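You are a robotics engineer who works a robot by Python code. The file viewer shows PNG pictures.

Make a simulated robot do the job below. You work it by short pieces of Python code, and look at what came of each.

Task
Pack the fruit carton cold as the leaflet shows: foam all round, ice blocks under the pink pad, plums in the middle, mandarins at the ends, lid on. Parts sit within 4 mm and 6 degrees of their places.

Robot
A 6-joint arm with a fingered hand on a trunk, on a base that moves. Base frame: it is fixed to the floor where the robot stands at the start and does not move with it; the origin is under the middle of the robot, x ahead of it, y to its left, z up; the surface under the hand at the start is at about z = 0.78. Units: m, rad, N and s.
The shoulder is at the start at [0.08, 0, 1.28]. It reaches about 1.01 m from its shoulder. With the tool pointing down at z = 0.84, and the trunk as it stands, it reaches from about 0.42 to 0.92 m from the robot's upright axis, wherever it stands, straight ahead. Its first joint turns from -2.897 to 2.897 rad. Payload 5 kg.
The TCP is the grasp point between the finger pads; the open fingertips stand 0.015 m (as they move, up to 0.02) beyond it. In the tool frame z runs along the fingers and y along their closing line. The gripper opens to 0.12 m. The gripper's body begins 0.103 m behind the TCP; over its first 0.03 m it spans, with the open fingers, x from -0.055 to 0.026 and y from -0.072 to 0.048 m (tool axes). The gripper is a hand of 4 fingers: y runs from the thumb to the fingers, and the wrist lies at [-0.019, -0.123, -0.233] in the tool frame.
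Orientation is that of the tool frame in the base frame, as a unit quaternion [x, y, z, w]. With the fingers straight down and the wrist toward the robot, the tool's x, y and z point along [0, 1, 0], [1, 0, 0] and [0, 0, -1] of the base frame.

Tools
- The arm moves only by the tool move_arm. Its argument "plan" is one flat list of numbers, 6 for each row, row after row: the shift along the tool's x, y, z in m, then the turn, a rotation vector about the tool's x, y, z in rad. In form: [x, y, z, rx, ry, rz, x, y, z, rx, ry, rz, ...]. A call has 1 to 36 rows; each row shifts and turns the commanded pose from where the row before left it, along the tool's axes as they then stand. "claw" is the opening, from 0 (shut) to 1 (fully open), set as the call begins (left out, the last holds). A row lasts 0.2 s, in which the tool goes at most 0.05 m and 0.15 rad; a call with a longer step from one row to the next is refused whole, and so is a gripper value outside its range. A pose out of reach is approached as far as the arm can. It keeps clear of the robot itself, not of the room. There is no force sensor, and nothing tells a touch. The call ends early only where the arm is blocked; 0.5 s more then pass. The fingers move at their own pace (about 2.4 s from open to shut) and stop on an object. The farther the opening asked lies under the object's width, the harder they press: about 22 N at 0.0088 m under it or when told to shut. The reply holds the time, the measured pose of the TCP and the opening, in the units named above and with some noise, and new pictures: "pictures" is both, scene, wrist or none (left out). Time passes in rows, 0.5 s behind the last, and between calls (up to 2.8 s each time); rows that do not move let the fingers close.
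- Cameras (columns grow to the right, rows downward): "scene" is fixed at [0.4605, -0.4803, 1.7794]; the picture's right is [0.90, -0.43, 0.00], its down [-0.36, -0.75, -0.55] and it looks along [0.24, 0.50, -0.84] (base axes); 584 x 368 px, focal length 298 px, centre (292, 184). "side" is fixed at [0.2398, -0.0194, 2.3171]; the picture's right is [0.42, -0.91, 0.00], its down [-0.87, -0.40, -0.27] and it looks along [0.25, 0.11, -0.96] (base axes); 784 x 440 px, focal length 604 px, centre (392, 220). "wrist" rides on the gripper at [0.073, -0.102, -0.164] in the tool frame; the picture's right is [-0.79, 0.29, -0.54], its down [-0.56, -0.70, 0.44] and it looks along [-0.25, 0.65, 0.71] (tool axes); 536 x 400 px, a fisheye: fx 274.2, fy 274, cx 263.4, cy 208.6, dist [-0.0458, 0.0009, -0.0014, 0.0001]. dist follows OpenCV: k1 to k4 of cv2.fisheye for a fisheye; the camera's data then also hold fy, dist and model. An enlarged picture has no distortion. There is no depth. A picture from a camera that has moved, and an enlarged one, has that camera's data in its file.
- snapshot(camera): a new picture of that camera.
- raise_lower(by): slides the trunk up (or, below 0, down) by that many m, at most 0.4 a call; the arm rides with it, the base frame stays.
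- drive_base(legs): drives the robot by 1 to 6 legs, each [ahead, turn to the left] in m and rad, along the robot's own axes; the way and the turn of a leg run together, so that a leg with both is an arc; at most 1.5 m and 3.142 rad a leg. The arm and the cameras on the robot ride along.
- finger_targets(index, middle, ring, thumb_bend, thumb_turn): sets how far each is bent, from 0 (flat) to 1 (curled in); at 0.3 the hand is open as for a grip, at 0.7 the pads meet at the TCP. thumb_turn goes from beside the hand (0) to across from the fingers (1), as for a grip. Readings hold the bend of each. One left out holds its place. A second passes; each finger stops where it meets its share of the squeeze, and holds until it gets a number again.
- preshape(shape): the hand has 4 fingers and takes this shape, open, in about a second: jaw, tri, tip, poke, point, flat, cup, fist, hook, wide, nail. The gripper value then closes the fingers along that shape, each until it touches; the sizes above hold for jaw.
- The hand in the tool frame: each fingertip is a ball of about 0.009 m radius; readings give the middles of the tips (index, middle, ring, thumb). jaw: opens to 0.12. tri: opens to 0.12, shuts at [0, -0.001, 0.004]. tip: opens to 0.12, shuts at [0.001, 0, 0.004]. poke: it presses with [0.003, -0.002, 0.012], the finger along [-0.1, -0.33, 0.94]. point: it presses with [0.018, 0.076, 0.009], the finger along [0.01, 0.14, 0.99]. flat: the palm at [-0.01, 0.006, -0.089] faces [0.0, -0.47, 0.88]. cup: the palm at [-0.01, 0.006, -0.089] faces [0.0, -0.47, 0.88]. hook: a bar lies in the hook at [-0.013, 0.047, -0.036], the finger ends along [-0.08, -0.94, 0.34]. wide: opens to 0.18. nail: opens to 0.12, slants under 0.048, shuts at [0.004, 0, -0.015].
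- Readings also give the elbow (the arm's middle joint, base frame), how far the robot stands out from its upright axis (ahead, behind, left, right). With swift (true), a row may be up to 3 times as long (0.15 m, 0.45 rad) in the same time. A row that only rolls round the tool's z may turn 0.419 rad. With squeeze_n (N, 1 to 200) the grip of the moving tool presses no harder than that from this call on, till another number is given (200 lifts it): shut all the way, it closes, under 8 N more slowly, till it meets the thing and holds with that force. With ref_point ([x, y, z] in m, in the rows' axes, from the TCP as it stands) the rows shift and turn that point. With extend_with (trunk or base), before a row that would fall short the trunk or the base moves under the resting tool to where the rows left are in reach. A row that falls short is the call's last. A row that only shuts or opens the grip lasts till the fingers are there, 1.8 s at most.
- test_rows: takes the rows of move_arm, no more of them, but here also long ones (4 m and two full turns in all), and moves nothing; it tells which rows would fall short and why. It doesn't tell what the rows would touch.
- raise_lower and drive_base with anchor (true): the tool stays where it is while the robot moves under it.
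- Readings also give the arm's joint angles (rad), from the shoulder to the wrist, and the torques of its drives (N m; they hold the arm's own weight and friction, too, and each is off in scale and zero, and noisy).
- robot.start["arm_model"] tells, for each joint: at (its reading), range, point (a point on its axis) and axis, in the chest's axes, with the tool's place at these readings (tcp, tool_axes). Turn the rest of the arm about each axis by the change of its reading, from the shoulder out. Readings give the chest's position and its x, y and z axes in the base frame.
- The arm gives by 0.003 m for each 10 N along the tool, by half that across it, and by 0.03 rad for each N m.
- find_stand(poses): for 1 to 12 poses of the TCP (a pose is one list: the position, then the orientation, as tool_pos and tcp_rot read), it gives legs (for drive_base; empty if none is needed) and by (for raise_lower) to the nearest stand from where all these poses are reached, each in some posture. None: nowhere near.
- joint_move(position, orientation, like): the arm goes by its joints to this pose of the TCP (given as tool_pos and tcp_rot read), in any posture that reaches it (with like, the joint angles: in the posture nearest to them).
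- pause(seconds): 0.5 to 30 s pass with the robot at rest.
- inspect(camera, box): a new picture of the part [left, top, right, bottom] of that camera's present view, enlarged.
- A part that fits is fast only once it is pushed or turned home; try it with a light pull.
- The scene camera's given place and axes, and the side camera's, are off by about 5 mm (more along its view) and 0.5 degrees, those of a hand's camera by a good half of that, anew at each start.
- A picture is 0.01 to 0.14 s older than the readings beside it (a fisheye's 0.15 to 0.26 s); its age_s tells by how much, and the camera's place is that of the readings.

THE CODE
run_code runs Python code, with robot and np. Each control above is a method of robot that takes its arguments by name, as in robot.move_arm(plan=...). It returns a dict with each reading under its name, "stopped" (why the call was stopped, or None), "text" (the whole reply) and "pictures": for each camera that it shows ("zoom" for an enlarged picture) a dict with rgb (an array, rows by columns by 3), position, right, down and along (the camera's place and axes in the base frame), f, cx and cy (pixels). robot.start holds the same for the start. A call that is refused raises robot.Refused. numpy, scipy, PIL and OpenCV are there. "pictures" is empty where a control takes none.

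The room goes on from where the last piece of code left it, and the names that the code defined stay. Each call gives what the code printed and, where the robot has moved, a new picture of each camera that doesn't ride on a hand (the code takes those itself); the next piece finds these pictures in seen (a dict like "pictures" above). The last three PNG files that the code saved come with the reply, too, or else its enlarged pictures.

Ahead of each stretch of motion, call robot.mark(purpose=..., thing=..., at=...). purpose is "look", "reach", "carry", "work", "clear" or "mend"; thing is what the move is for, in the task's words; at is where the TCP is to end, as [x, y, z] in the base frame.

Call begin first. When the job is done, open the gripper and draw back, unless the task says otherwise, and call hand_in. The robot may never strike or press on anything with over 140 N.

Request:
begin()

```text
The code runs in /workdir/runs/start0.
clock: 0.0
tool_pos: [0.7134, 0.0484, 1.072]
tcp_rot: [0.707, 0.707, 0.0, 0.0]
gripper_width: 0.1197
shape: jaw
bend: [0.3, 0.3, 0.3, 0.3, 0.97]
fingertips: [[0.008, 0.0679, 0.0041], [-0.0139, 0.069, 0.0052], [-0.0355, 0.0688, -0.0007], [-0.0004, -0.0687, 0.0027]]
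joint angles: [-0.058, 0.796, 0.0, 1.861, -0.038, -2.011, 0.03]
joint torques: [0.45, 19.59, -1.32, 6.22, 0.06, 0.96, 0.09]
elbow: [0.3992, 0.0209, 1.0217]
trunk travel left (down, up): [-0.559, 0.281]
robot x, y, heading: [-0.0033, 0.0021, -0.0]
stands out: [0.805, 0.296, 0.338, 0.338]
chest position: [0.0004, -0.0, 1.2795]
chest axes: [[1.0, 0.0, -0.0001], [0.0, 1.0, 0.0], [0.0001, 0.0, 1.0]]
at 0 s; pictures: scene, side
```

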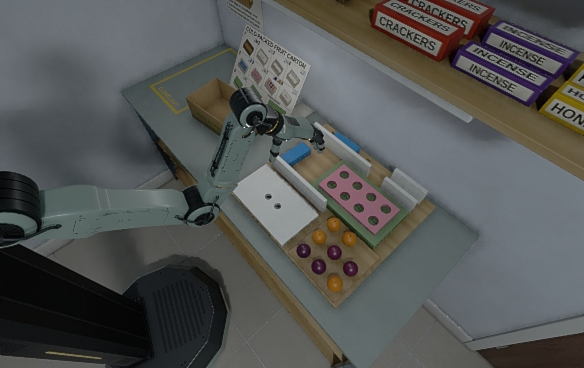

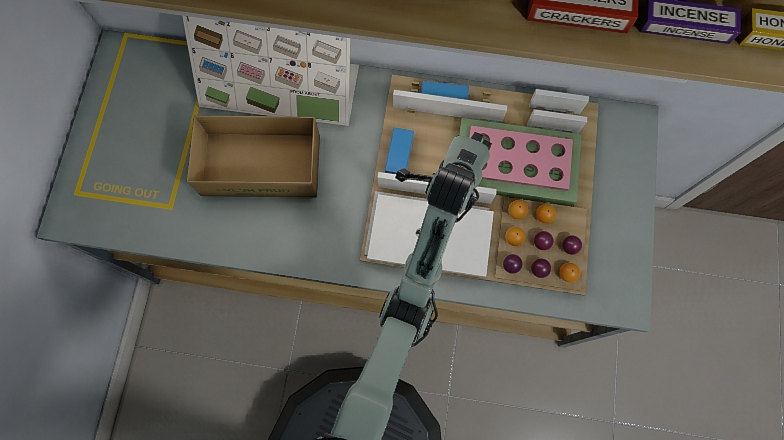

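```python
print(robot.start.keys())
print(robot.start['arm_model'])
print({k:(v if k!='rgb' else v.shape) for k,v in robot.start['pictures']['side'].items()})
from PIL import Image
def insp(cam,box,name=None):
    r=robot.inspect(camera=cam,box=box)
    p=r['pictures']['zoom']
    if name: Image.fromarray(p['rgb']).save(name)
    return p
p=insp('side',[175,5,365,130],'a.png')
print({k:(v if k!='rgb' else v.shape) for k,v in p.items()})
p=insp('scene',[220,20,320,120],'b.png')
p=insp('side',[350,65,610,305],'c.png')
```

```text
dict_keys(['stopped', 'text', 'clock', 'tool_pos', 'tcp_rot', 'gripper_width', 'shape', 'bend', 'fingertips', 'joint angles', 'joint torques', 'elbow', 'trunk travel left (down, up)', 'robot x, y, heading', 'stands out', 'chest position', 'chest axes', 'pictures', 'arm_model'])
{'at': [-0.0576, 0.79622, 0.0, 1.86, -0.03822, -2.0101, 0.02967], 'range': [[-2.86234, 2.86234], [-1.15192, 2.16421], [0.0, 0.0], [0.03491, 2.56563], [-2.86234, 2.86234], [-2.00713, 2.00713], [-3.00197, 3.00197]], 'point': [[0.0799, 0.0, 0.1051], [0.0799, 0.0, 0.0001], [0.167, 0.005, -0.0853], [0.3974, 0.0183, -0.257], [0.4822, 0.0232, -0.1788], [0.5899, 0.0294, 0.0256], [0.6321, 0.0294, -0.0303]], 'axis': [[0.0001, 0.0, -1.0], [0.0576, -0.9983, 0.0], [0.0, 0.0, 0.0], [0.0576, -0.9983, 0.0], [0.4657, 0.0269, 0.8845], [0.0238, -0.9996, 0.0178], [0.6026, 0.0001, -0.798]], 'slides': [False, False, False, False, False, False, False], 'tcp': [0.713, 0.0489, -0.2073], 'tool_axes': [[-0.0001, 1.0, 0.0001], [1.0, 0.0001, 0.001], [0.001, 0.0001, -1.0]]}
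{'position': array([ 0.2398, -0.0194,  2.3171]), 'right': array([ 0.4191, -0.9079,  0.    ]), 'down': array([-0.874 , -0.4034, -0.271 ]), 'along': array([ 0.2461,  0.1136, -0.9626]), 'f': 604.4, 'cx': 392.0, 'cy': 220.0, 'age_s': 0.094, 'rgb': (440, 784, 3)}
{'position': array([ 0.2398, -0.0194,  2.3171]), 'right': array([ 0.4191, -0.9079,  0.    ]), 'down': array([-0.874 , -0.4034, -0.271 ]), 'along': array([ 0.2461,  0.1136, -0.9626]), 'f': 2127.6, 'cx': 821.4, 'cy': 756.8, 'age_s': 0.094, 'rgb': (440, 784, 3)}
at 0 s; pictures: a.png, b.png, c.png
```

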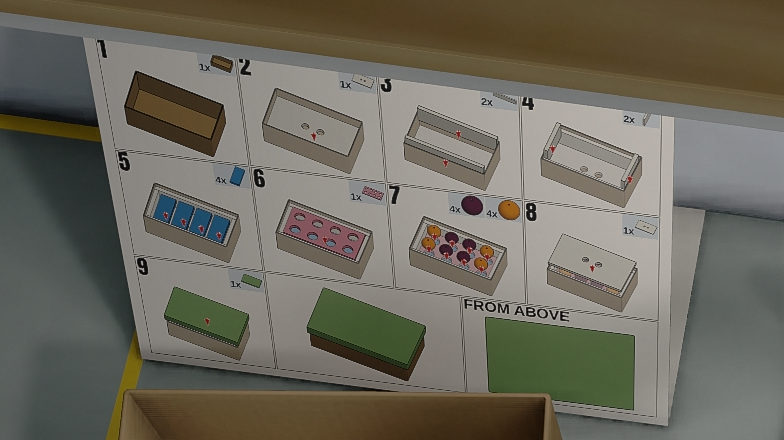

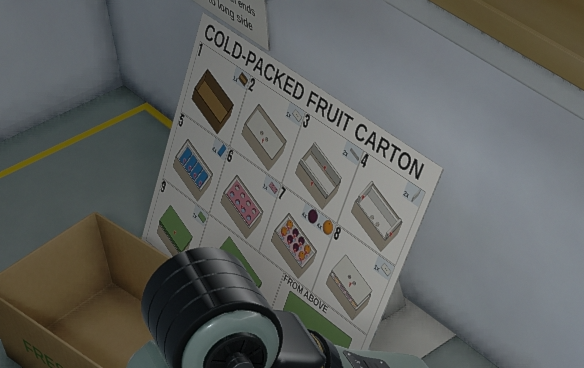

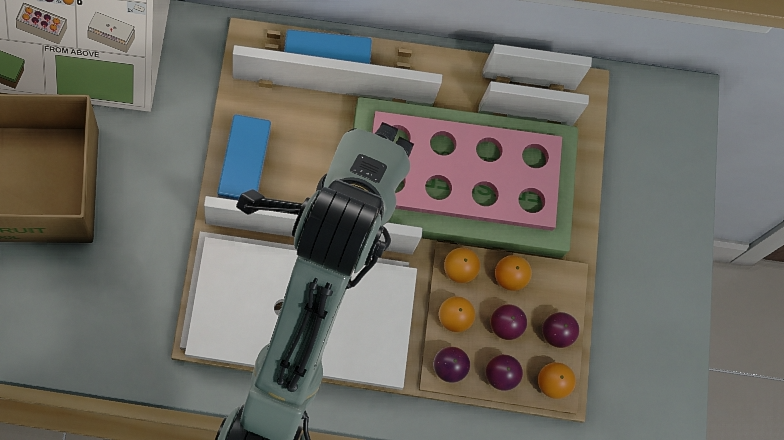

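```python
p=insp('side',[185,10,275,60],'a.png')
p=insp('side',[265,20,355,70],'b.png')
p=insp('scene',[205,0,285,50],'c.png')
```

```text
at 0 s; pictures: a.png, b.png, c.png
```

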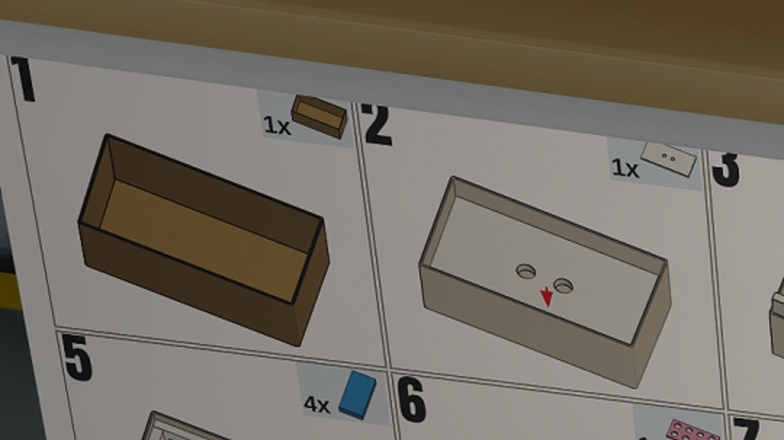

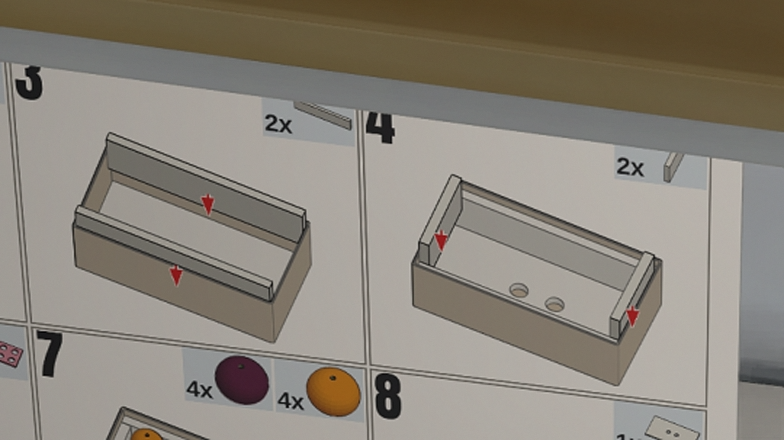

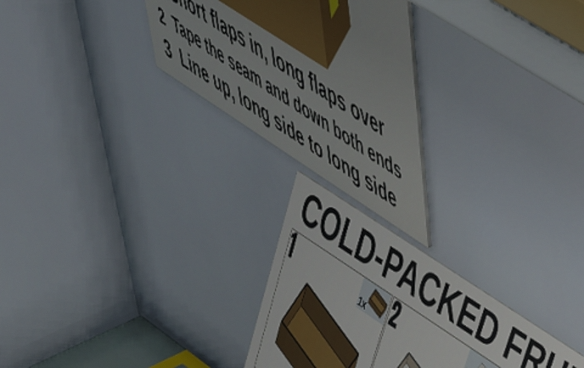

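```python
p=insp('side',[188,48,278,98],'a.png')
p=insp('side',[265,52,355,102],'b.png')
p=insp('scene',[230,110,440,310],'c.png')
```

```text
at 0 s; pictures: a.png, b.png, c.png
```

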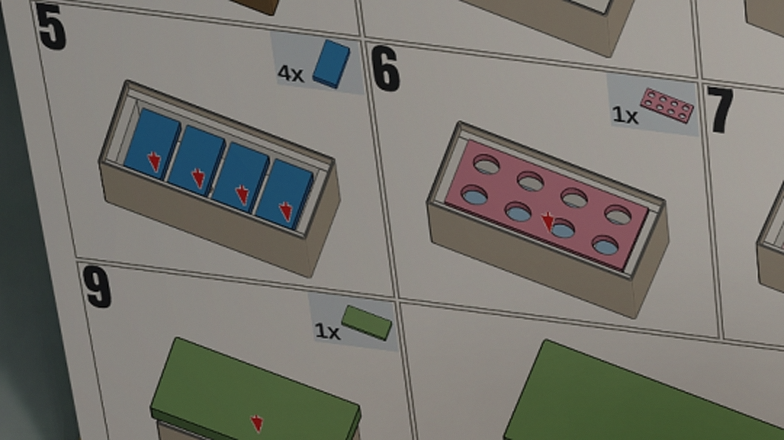

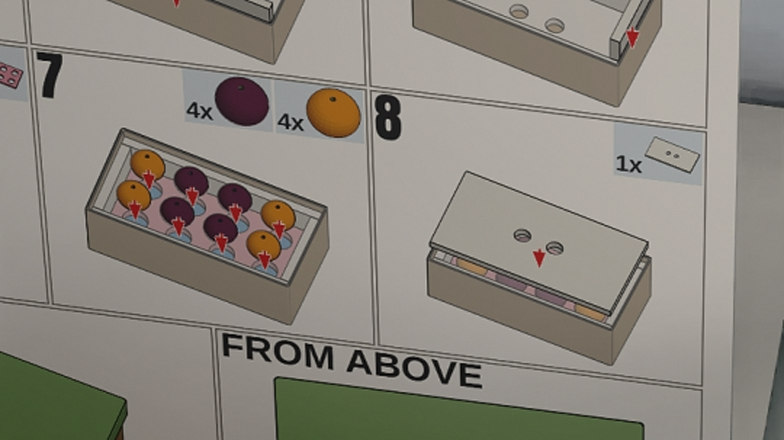

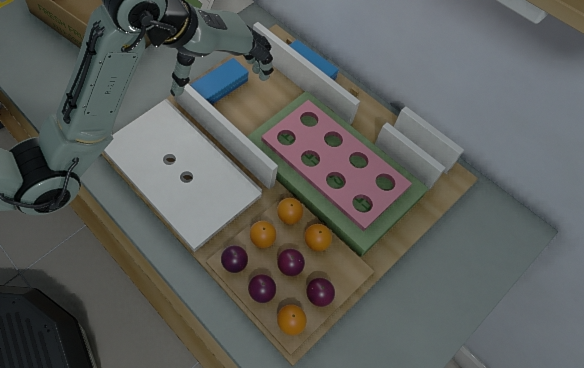

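```python
import pickle
Z={}
Z['s1']=insp('side',[180,105,330,205],'a.png')
Z['s2']=insp('side',[370,65,510,145],'b.png')
Z['s3']=insp('side',[360,120,490,210],'c.png')
for k in Z: print(k,Z[k]['f'],Z[k]['cx'],Z[k]['cy'])
```

```text
s1 2659.6 994.8 506.0
s2 3324.4 128.0 852.5
s3 2955.1 230.7 488.9
at 0 s; pictures: a.png, b.png, c.png
```

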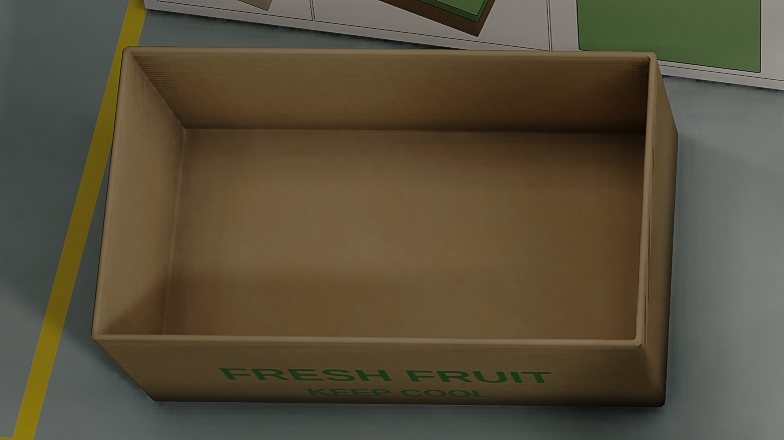

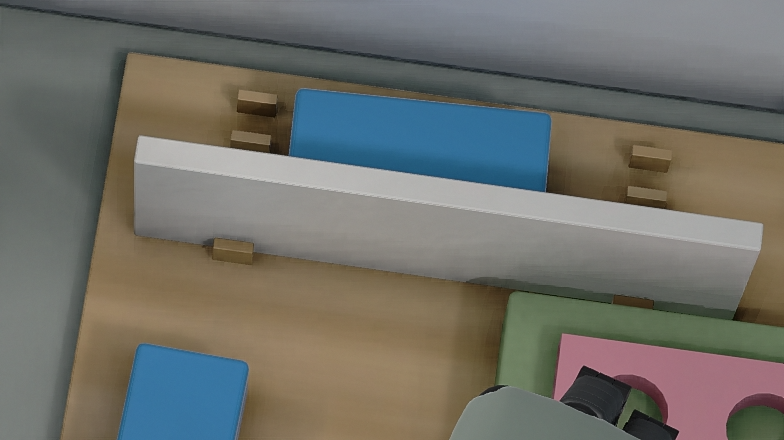

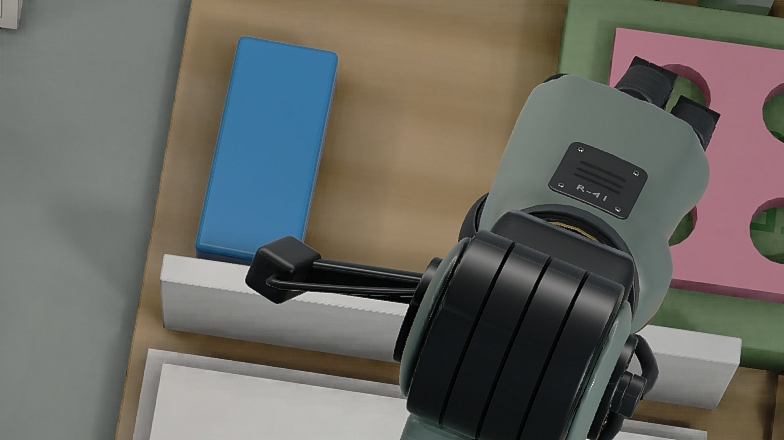

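```python
Z['c1']=insp('scene',[175,70,275,135],'a.png')
Z['c2']=insp('scene',[270,115,370,180],'b.png')
Z['c3']=insp('scene',[225,155,335,250],'c.png')
for k in Z: print(k,Z[k]['f'],Z[k]['cx'],Z[k]['cy'])
print({k:(v if k!='rgb' else v.shape) for k,v in Z['c1'].items()})
```

```text
s1 2659.6 994.8 506.0
s2 3324.4 128.0 852.5
s3 2955.1 230.7 488.9
c1 1689.6 671.3 645.4
c2 1689.6 133.5 390.6
c3 1156.0 338.5 112.3
{'position': array([ 0.4605, -0.4803,  1.7794]), 'right': array([ 0.9024, -0.4308,  0.    ]), 'down': array([-0.3599, -0.7538, -0.5498]), 'along': array([ 0.2368,  0.4961, -0.8353]), 'f': 1689.6, 'cx': 671.3, 'cy': 645.4, 'age_s': 0.103, 'rgb': (368, 584, 3)}
at 0 s; pictures: a.png, b.png, c.png
```

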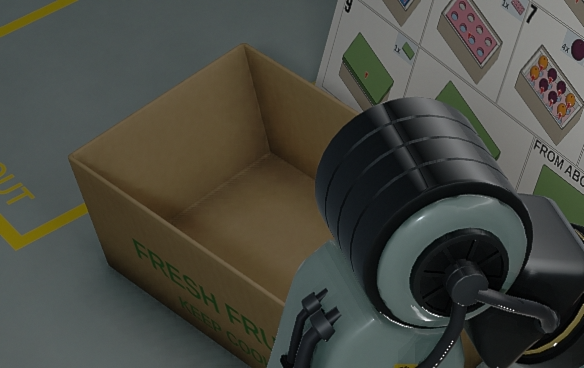

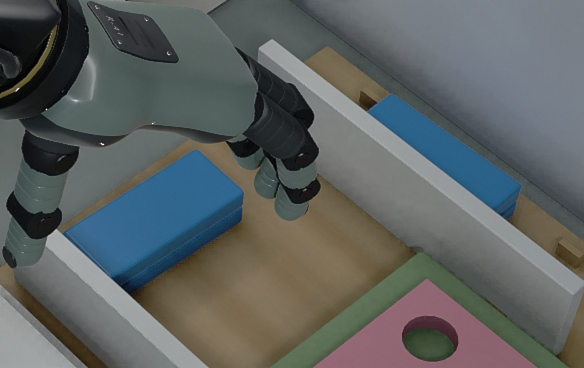

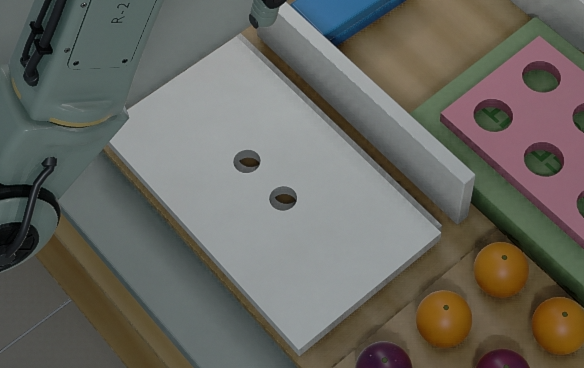

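```python
Z['s4']=insp('side',[450,80,610,215],'a.png')
Z['c4']=insp('scene',[310,150,440,255],'b.png')
r=robot.snapshot(camera='wrist')
W0=r['pictures']['wrist']
Image.fromarray(W0['rgb']).resize((1072,800),Image.LANCZOS).save('c.png')
print({k:(v if k!='rgb' else v.shape) for k,v in W0.items()})
for k in Z: print(k,Z[k]['f'],Z[k]['cx'],Z[k]['cy'])
```

```text
{'position': array([0.6126, 0.1215, 1.2361]), 'right': array([ 0.2871, -0.7895,  0.5425]), 'down': array([-0.6992, -0.5598, -0.4447]), 'along': array([ 0.6547, -0.2516, -0.7127]), 'f': 274.2, 'cx': 263.4, 'cy': 208.6, 'fy': 274.0, 'dist': array([-0.0458,  0.0009, -0.0014,  0.0001]), 'model': 'fisheye', 'age_s': 0.155, 'rgb': (400, 536, 3)}
s1 2659.6 994.8 506.0
s2 3324.4 128.0 852.5
s3 2955.1 230.7 488.9
c1 1689.6 671.3 645.4
c2 1689.6 133.5 390.6
c3 1156.0 338.5 112.3
s4 1970.0 -57.8 456.3
c4 1045.9 1.1 119.2
at 0 s; pictures: a.png, b.png, c.png
```

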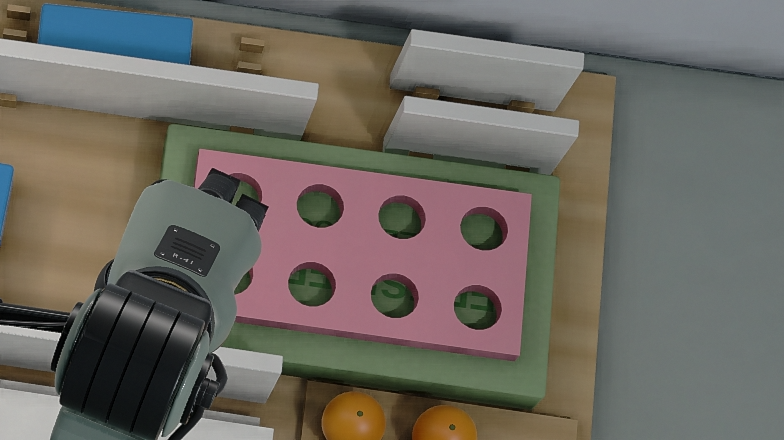

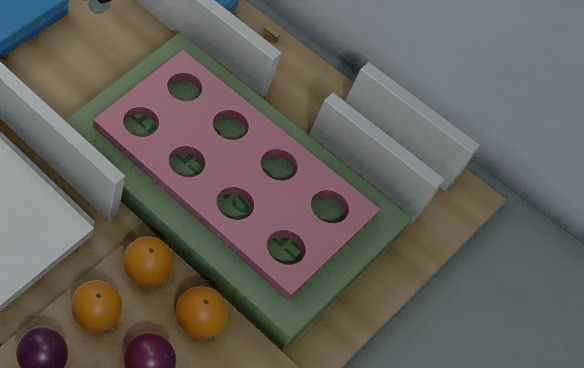

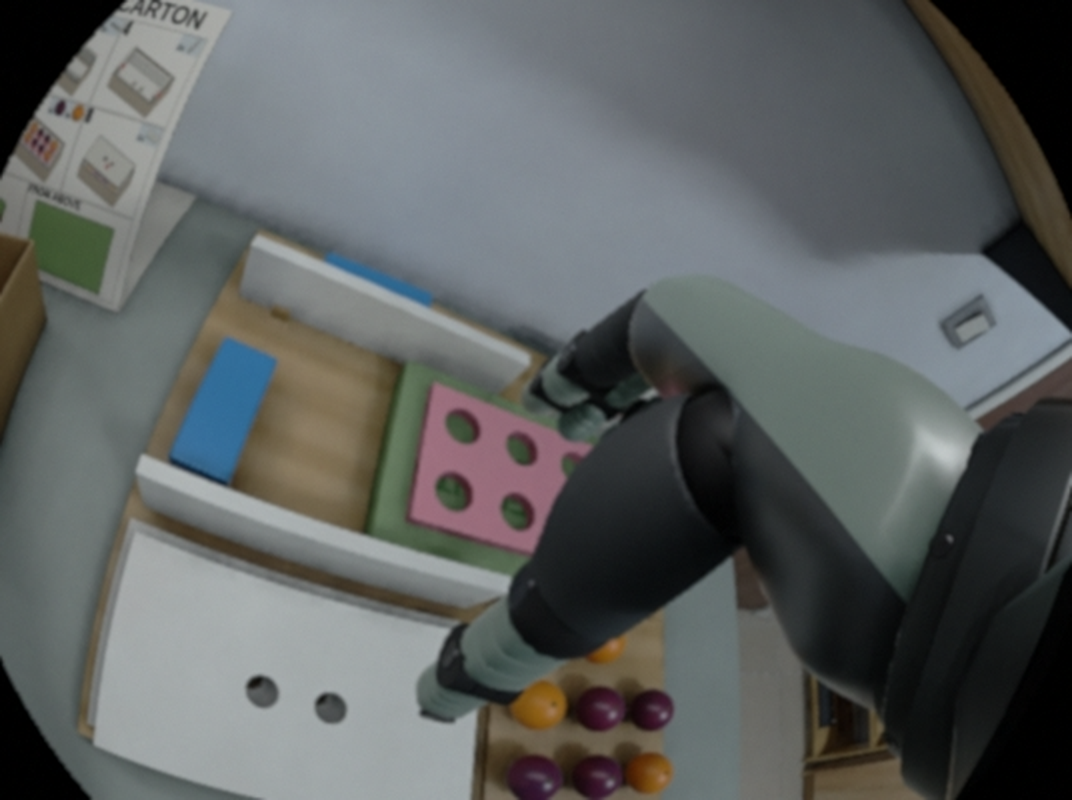

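```python
import cv2, time
from scipy.spatial.transform import Rotation as Rot
from scipy.optimize import least_squares
np.set_printoptions(precision=4,suppress=True,linewidth=150)
SZ={'side':(784,440),'scene':(584,368)}
def mosaic(cam,box,S=6):
    W,H=SZ[cam]; w=W/S; h=H/S
    x0,y0,x1,y1=box
    nx=int(np.ceil((x1-x0)/w)); ny=int(np.ceil((y1-y0)/h))
    base=robot.start['pictures'][cam]
    F=base['f']*S
    out=np.zeros((ny*H,nx*W,3),np.uint8)
    cx=(base['cx']-x0)*S; cy=(base['cy']-y0)*S
    for j in range(ny):
        for i in range(nx):
            b=[x0+i*w,y0+j*h,x0+(i+1)*w,y0+(j+1)*h]
            p=robot.inspect(camera=cam,box=b)['pictures']['zoom']
            s=F/p['f']
            # map zoom px -> mosaic px (corner origin)
            tx=cx-s*p['cx']; ty=cy-s*p['cy']
            M=np.array([[s,0,tx+0.5*s-0.5-i*W],[0,s,ty+0.5*s-0.5-j*H]])
            out[j*H:(j+1)*H,i*W:(i+1)*W]=cv2.warpAffine(p['rgb'],M,(W,H),flags=cv2.INTER_CUBIC,borderMode=cv2.BORDER_REPLICATE)
    d={k:base[k] for k in ('position','right','down','along')}
    d.update(f=F,cx=cx,cy=cy,rgb=out,cam=cam)
    return d
t=time.time()
MS=mosaic('side',[170,20,690,310])
MC=mosaic('scene',[170,70,460,312])
print(time.time()-t,MS['rgb'].shape,MC['rgb'].shape)
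Image.fromarray(MS['rgb']).resize((1568,880),Image.LANCZOS).save('a.png')
Image.fromarray(MC['rgb']).save('b.png')
print(MS['f'],MS['cx'],MS['cy'],MC['f'],MC['cx'],MC['cy'])
```

```text
19.01658034324646 (1760, 3136, 3) (1472, 1752, 3)
3626.3999999999996 1332.0 1200.0 1790.3999999999999 732.0 684.0
at 0 s; pictures: a.png, b.png
```

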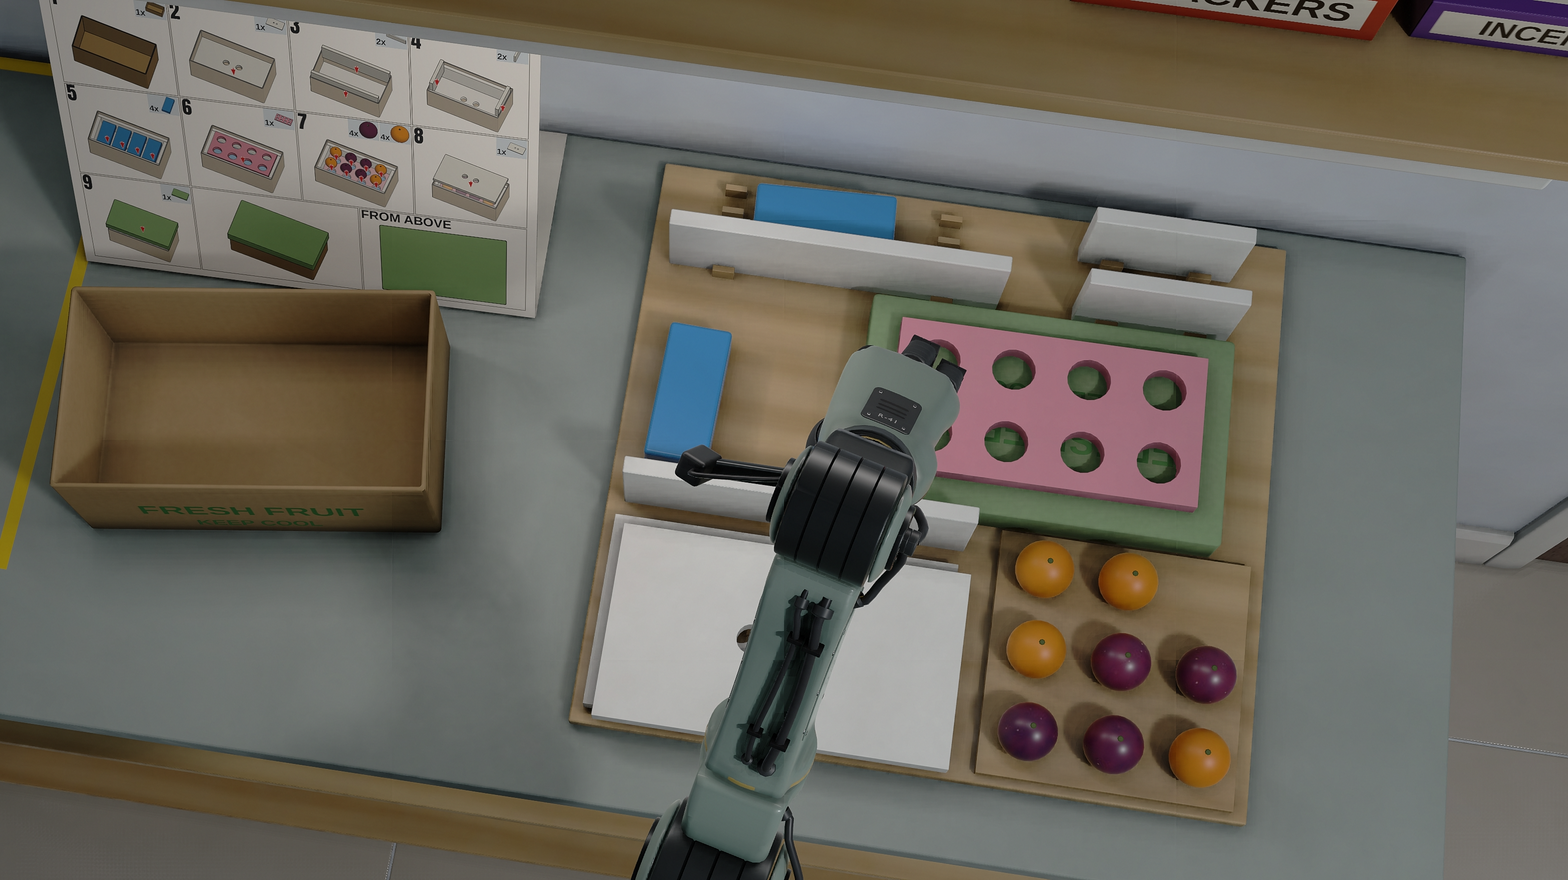

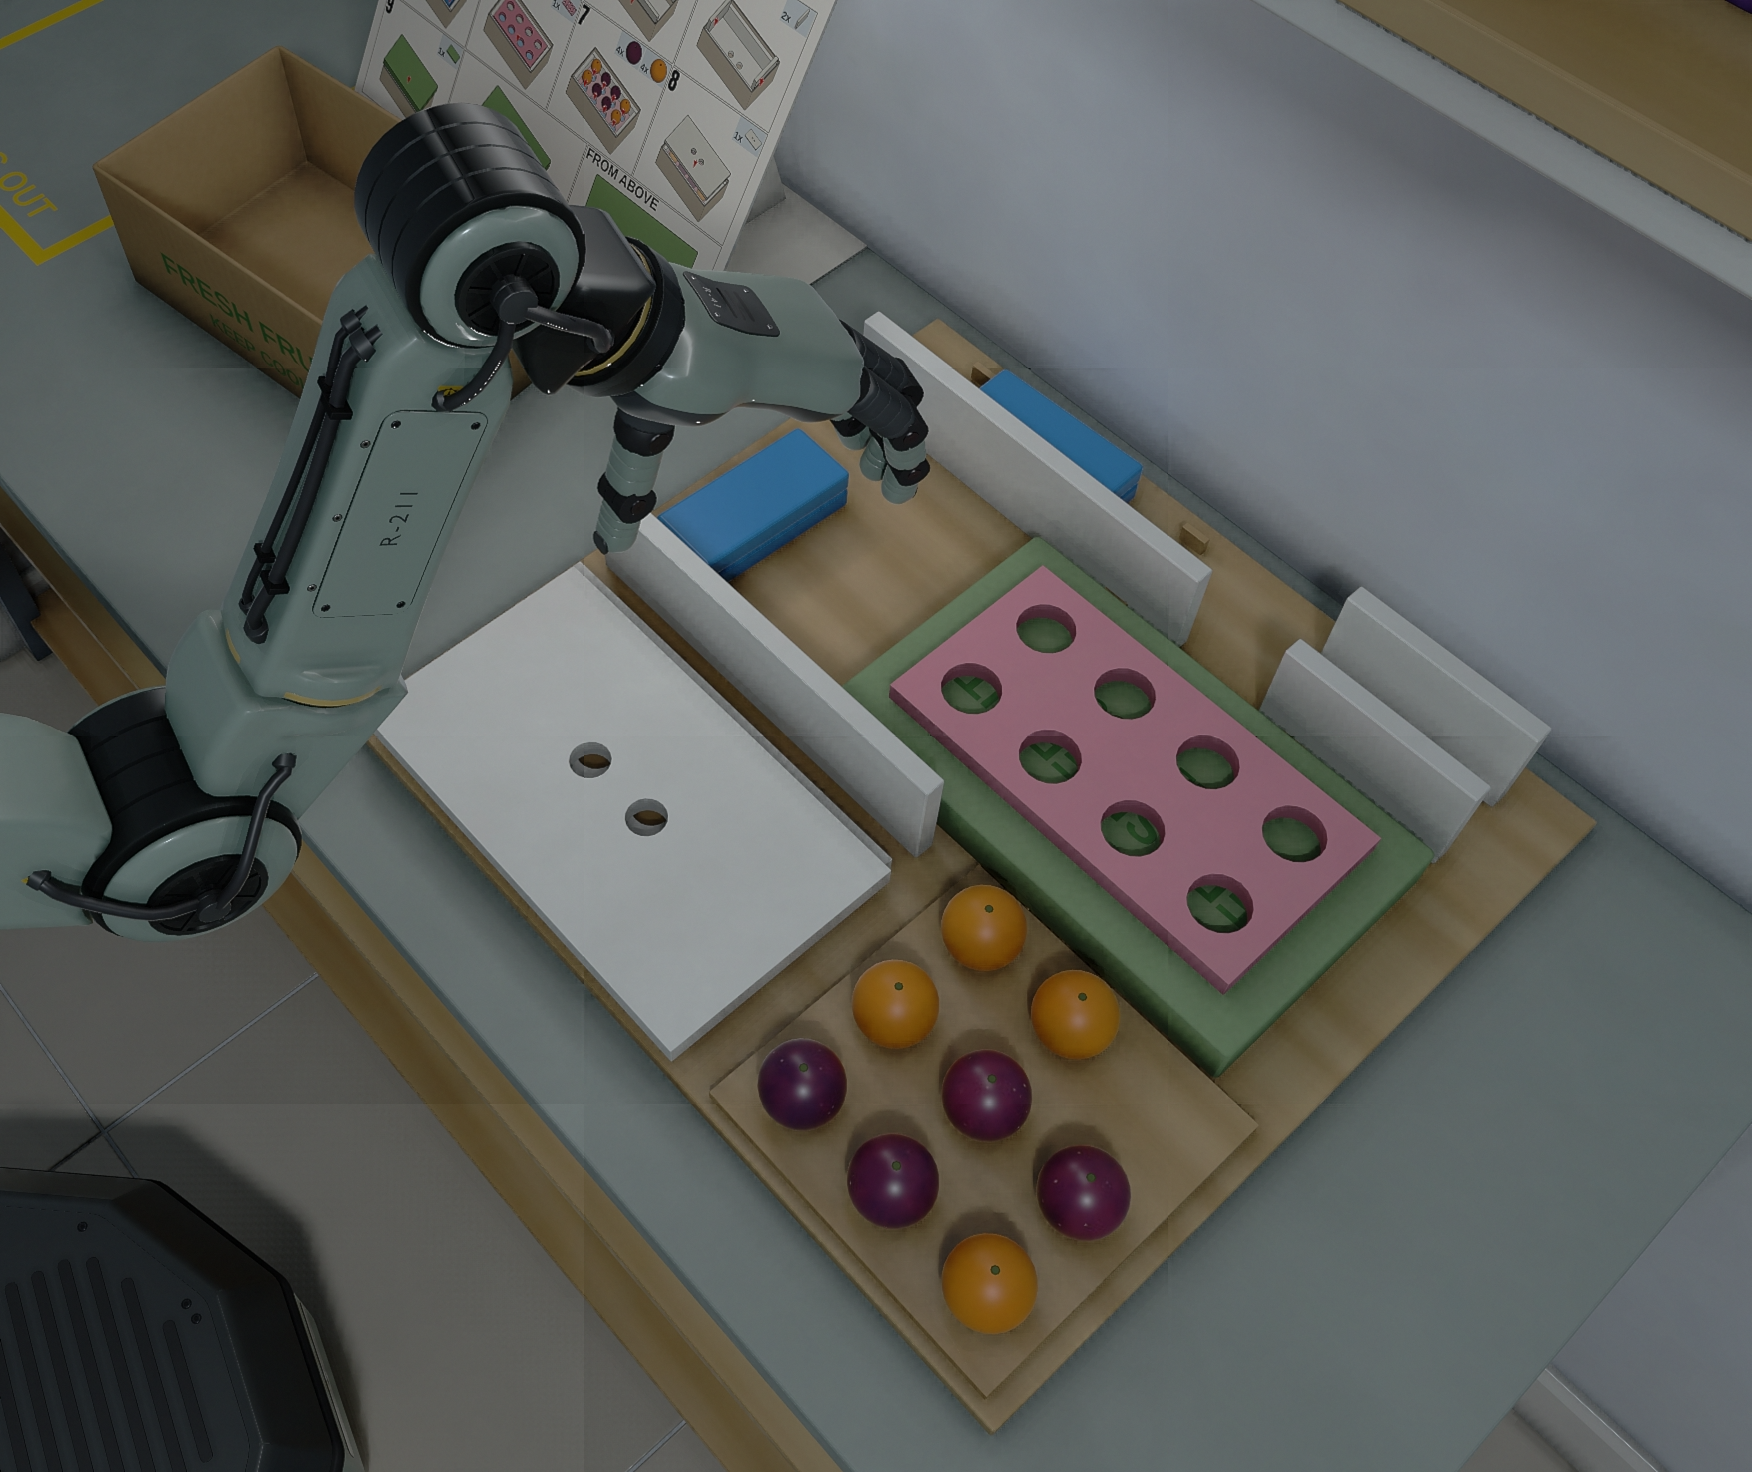

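```python
from PIL import ImageDraw
def Rm(p): return np.array([p['right'],p['down'],p['along']],float)
def ray(p,uv):
    u,v=uv
    if p.get('model')=='fisheye':
        x=(u-p['cx'])/p['f']; y=(v-p['cy'])/p['fy']; td=np.hypot(x,y); k=p['dist']; th=td
        for _ in range(20): th=td/(1+k[0]*th**2+k[1]*th**4+k[2]*th**6+k[3]*th**8)
        d=np.array([np.sin(th)*x/max(td,1e-9),np.sin(th)*y/max(td,1e-9),np.cos(th)])
    else: d=np.array([(u-p['cx'])/p['f'],(v-p['cy'])/p['f'],1.])
    d=Rm(p).T@d
    return np.array(p['position'],float),d/np.linalg.norm(d)
def proj(p,X):
    X=np.asarray(X,float); c=(X-p['position'])@Rm(p).T
    if p.get('model')=='fisheye':
        r=np.hypot(c[...,0],c[...,1]); th=np.arctan2(r,c[...,2]); k=p['dist']
        td=th*(1+k[0]*th**2+k[1]*th**4+k[2]*th**6+k[3]*th**8)
        return np.stack([p['cx']+p['f']*td*c[...,0]/r,p['cy']+p['fy']*td*c[...,1]/r],-1)
    return np.stack([p['cx']+p['f']*c[...,0]/c[...,2],p['cy']+p['f']*c[...,1]/c[...,2]],-1)
def onz(p,uv,z):
    o,d=ray(p,uv); return o+d*(z-o[2])/d[2]
def tri(*obs):
    A=np.zeros((3,3)); b=np.zeros(3); rs=[ray(p,uv) for p,uv in obs]
    for o,d in rs:
        M=np.eye(3)-np.outer(d,d); A+=M; b+=M@o
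    X=np.linalg.solve(A,b)
    return X,[round(1000*float(np.linalg.norm(np.cross(X-o,d))),1) for o,d in rs]
def crops(p,pts,name,R=20,S=5,nc=6,gain=1.6):
    # pts: dict name->(u,v); crop is 2R px wide, shown S times; ticks each 5 px
    items=list(pts.items()); n=len(items); nr=(n+nc-1)//nc; T=2*R*S
    im=Image.new('RGB',(min(n,nc)*(T+4),nr*(T+4)))
    for i,(k,(u,v)) in enumerate(items):
        M=np.array([[S,0,(0.5-u+R)*S-0.5],[0,S,(0.5-v+R)*S-0.5]])
        c=cv2.warpAffine(p['rgb'],M,(T,T),flags=cv2.INTER_CUBIC).astype(float)
        lo,hi=np.percentile(c,0.5),np.percentile(c,99.8)
        c=np.clip((c-lo)/max(hi-lo,40)*235+10,0,255).astype(np.uint8)
        c=Image.fromarray(c); d=ImageDraw.Draw(c); m=T/2
        for a,b in ((-14,-4),(4,14)):
            d.line([m+a,m,m+b,m],fill=(255,0,0)); d.line([m,m+a,m,m+b],fill=(255,0,0))
        d.text((2,2),'%s %.0f,%.0f'%(k,u,v),fill=(0,255,255))
        im.paste(c,((i%nc)*(T+4),(i//nc)*(T+4)))
    im.save(name)
PS=dict(trFR=(2572,500),trNR=(2492,1648),trFL=(1330,328),pkFL=(1804,634),pkFR=(2414,716),pkNR=(2396,1006),
 plNR=(1896,1536),plFR=(1940,1150),caFL=(144,576),caNL=(104,968),leaf=(1134,270),
 m1=(2101,1122),m2=(2273,1146),m3=(2084,1285),p1=(2257,1312),p2=(2429,1338),p3=(2067,1455),p4=(2239,1481),m4=(2417,1505),
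 w1FR=(2024,515),w1FL=(1342,418),w2FR=(1958,1016),s1FR=(2504,582),s1FL=(2180,537),s2FR=(2513,458),s2FL=(2196,414),
 frFR=(2500,1132),frNR=(2466,1620),frNL=(1952,1545),caiFL=(228,686))
PC=dict(trFR=(1596,822),trNR=(993,1430),trFL=(937,320),pkFL=(1043,565),pkFR=(1380,839),pkNR=(1226,985),
 plNR=(672,1050),plFR=(890,873),caFL=(279,46),caNL=(94,166),leaf=(866,247),
 m1=(989,909),m2=(1082,997),m3=(899,986),p1=(991,1079),p2=(1090,1178),p3=(803,1067),p4=(896,1165),m4=(995,1270),
 w1FR=(1211,570),w1FL=(878,311),w2FR=(943,780),s1FR=(1489,786),s1FL=(1301,639),s2FR=(1551,728),s2FL=(1361,587),
 frFR=(1257,1125),frNR=(987,1394),frNL=(711,1092),caiFL=(306,162))
crops(MS,PS,'a.png'); crops(MC,PC,'b.png')
for k in PS: print(k,*tri((MS,PS[k]),(MC,PC[k])))
```

```text
trFR [ 1.1812 -0.2205  0.7903] [4.7, 4.7]
trNR [ 0.6629 -0.3689  0.7794] [2.8, 2.8]
trFL [1.0214 0.3402 0.7887] [4.4, 4.4]
pkFL [0.9471 0.0742 0.8385] [4.6, 4.6]
pkFR [ 1.0255 -0.1859  0.8341] [4.3, 4.3]
pkNR [ 0.8924 -0.2249  0.8332] [1.7, 1.7]
plNR [ 0.5933 -0.1178  0.8135] [2.8, 2.8]
plFR [ 0.7586 -0.0711  0.8121] [3.2, 3.2]
caFL [0.6462 0.728  0.8939] [3.6, 3.6]
caNL [0.4833 0.6538 0.8946] [2.6, 2.6]
leaf [1.0127 0.4386 0.7835] [4.3, 4.3]
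m1 [ 0.7903 -0.1279  0.8391] [3.8, 3.8]
m2 [ 0.8102 -0.1982  0.84  ] [3.3, 3.3]
m3 [ 0.7207 -0.1476  0.8381] [3.7, 3.7]
p1 [ 0.7399 -0.2179  0.8387] [3.6, 3.6]
p2 [ 0.7605 -0.2878  0.8365] [3.6, 3.6]
p3 [ 0.6496 -0.1676  0.8391] [3.8, 3.8]
p4 [ 0.6705 -0.237   0.8352] [3.9, 3.9]
m4 [ 0.6912 -0.3078  0.8352] [3.2, 3.2]
w1FR [1.0244 0.0062 0.8706] [4.5, 4.5]
w1FL [0.9415 0.2975 0.8708] [4.3, 4.3]
w2FR [ 0.798  -0.054   0.8675] [3.7, 3.7]
s1FR [ 1.082  -0.1959  0.8708] [4.4, 4.4]
s1FL [ 1.0467 -0.06    0.8658] [5.3, 5.3]
s2FR [ 1.1405 -0.1796  0.8707] [4.9, 4.9]
s2FL [ 1.1026 -0.0449  0.8694] [4.7, 4.7]
frFR [ 0.8774 -0.2928  0.7901] [3.5, 3.5]
frNR [ 0.6673 -0.353   0.7875] [2.8, 2.8]
frNL [ 0.6055 -0.1423  0.791 ] [3.4, 3.4]
caiFL [0.6443 0.7218 0.7868] [3.0, 3.0]
at 0 s; pictures: a.png, b.png
```

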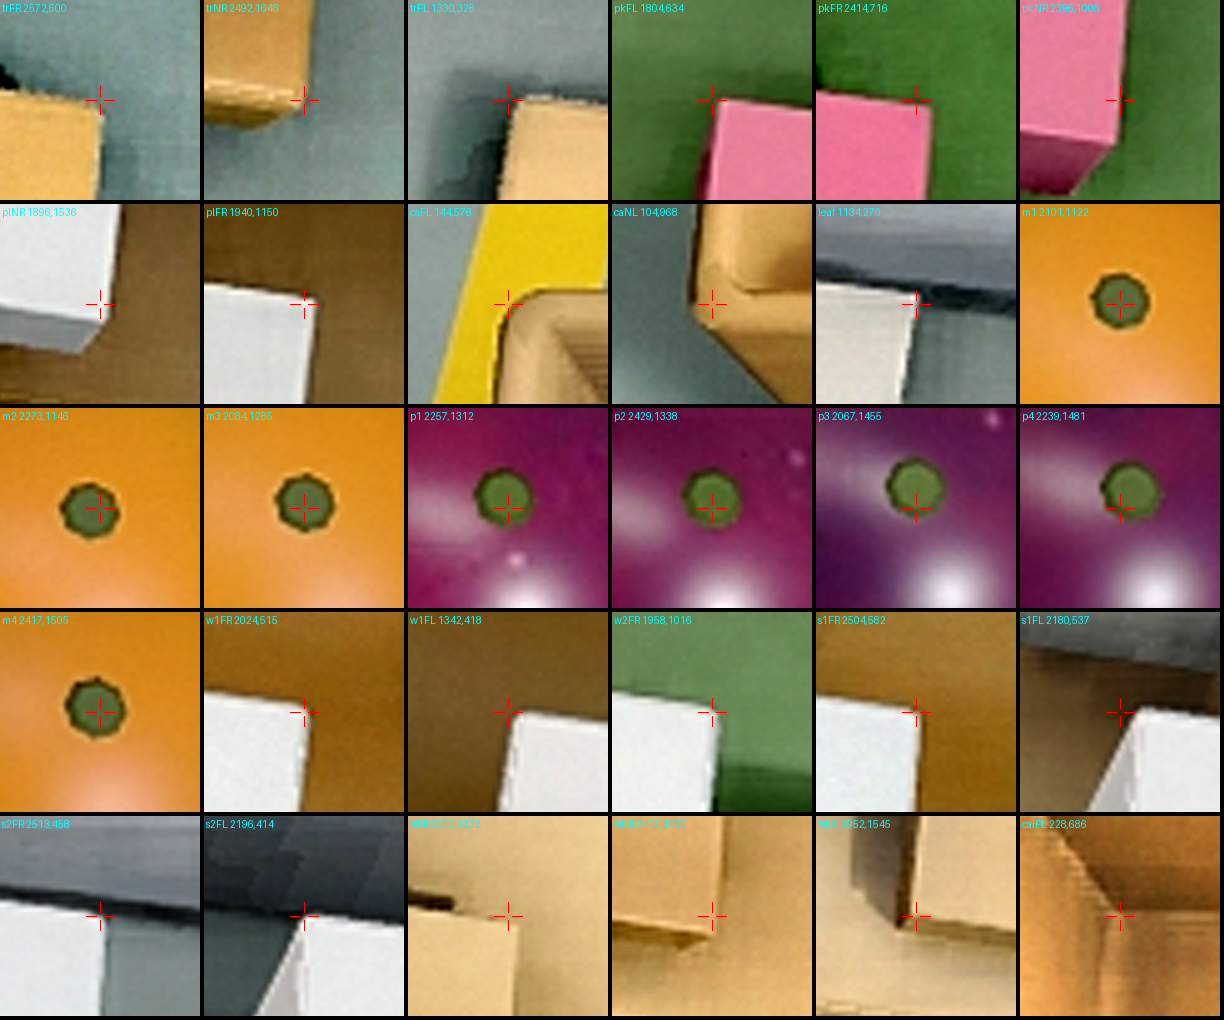

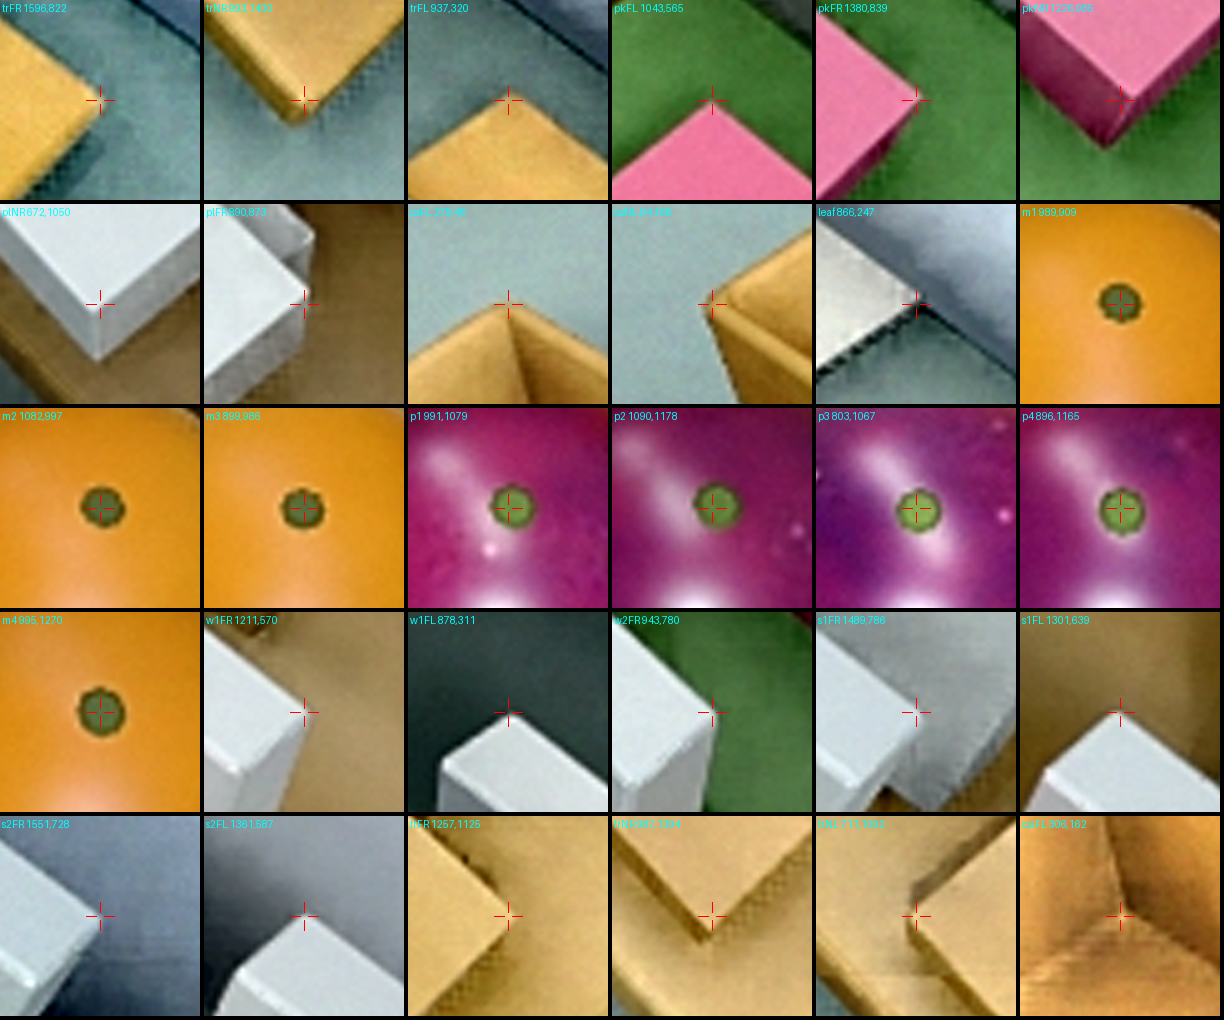

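```python
PS=dict(trFR=(2572.6,501),trNR=(2492.4,1646.5),trFL=(1332.4,326.8),pkFL=(1806,633.6),pkFR=(2417.2,717.4),pkNR=(2395.2,1014.6),
plNR=(1897.4,1539.2),plFR=(1942.6,1149),caFL=(143,572.8),caNL=(100,971.5),leaf=(1134.4,267.8),m1=(2101,1121.2),m2=(2271,1146.4),m3=(2084.2,1284),
p1=(2256.4,1309.8),p2=(2429,1336),p3=(2067,1450.8),p4=(2241.2,1477.4),m4=(2416.2,1504),w1FR=(2025.6,514),w1FL=(1343.2,417.6),w2FR=(1959.6,1015),
s1FR=(2505.4,581.6),s1FL=(2183.8,536),s2FR=(2514.4,457.4),s2FL=(2196.2,413.6),frFR=(2502.2,1133.8),frNR=(2467,1623.8),frNL=(1951.6,1546.6),caiFL=(225.6,685.2))
PC=dict(trFR=(1596.8,822.4),trNR=(992.8,1431),trFL=(937.4,318),pkFL=(1043.2,565),pkFR=(1380.4,838.8),pkNR=(1227,984.4),plNR=(671.6,1051.6),plFR=(891.4,871.4),
caFL=(278.8,45.2),caNL=(92,166),leaf=(866.6,246),m1=(989,908.6),m2=(1082.4,996.8),m3=(898.8,986.2),p1=(992,1078.8),p2=(1091,1177.8),p3=(803.6,1067.4),p4=(896.4,1165.6),
m4=(995.4,1270),w1FR=(1212.4,570),w1FL=(878.4,311),w2FR=(944.2,780),s1FR=(1490.2,787.2),s1FL=(1300.4,638.2),s2FR=(1551.2,728.4),s2FL=(1360.8,586.2),
frFR=(1257.8,1125.4),frNR=(987,1395.8),frNL=(709.6,1091.6),caiFL=(306.8,160.4))
WZ={}
WZ['a']=insp('wrist',[50,100,290,280]); WZ['b']=insp('wrist',[30,230,260,400]); WZ['c']=insp('wrist',[200,290,350,400])
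for k in WZ:
    print({a:(v if a!='rgb' else v.shape) for a,v in WZ[k].items()})
    Image.fromarray(WZ[k]['rgb']).resize((1072,800),Image.LANCZOS).save(k+'.png')
```

```text
{'position': array([0.6126, 0.1215, 1.2361]), 'right': array([ 0.2871, -0.7895,  0.5425]), 'down': array([-0.6992, -0.5598, -0.4447]), 'along': array([ 0.6547, -0.2516, -0.7127]), 'f': 430.7, 'cx': 491.1, 'cy': 315.3, 'age_s': 0.155, 'rgb': (536, 536, 3)}
{'position': array([0.6126, 0.1215, 1.2361]), 'right': array([ 0.2871, -0.7895,  0.5425]), 'down': array([-0.6992, -0.5598, -0.4447]), 'along': array([ 0.6547, -0.2516, -0.7127]), 'f': 251.4, 'cx': 538.9, 'cy': -3.3, 'age_s': 0.155, 'rgb': (536, 536, 3)}
{'position': array([0.6126, 0.1215, 1.2361]), 'right': array([ 0.2871, -0.7895,  0.5425]), 'down': array([-0.6992, -0.5598, -0.4447]), 'along': array([ 0.6547, -0.2516, -0.7127]), 'f': 754.0, 'cx': 222.9, 'cy': -194.2, 'age_s': 0.155, 'rgb': (536, 536, 3)}
at 0 s; pictures: a.png, b.png, c.png
```

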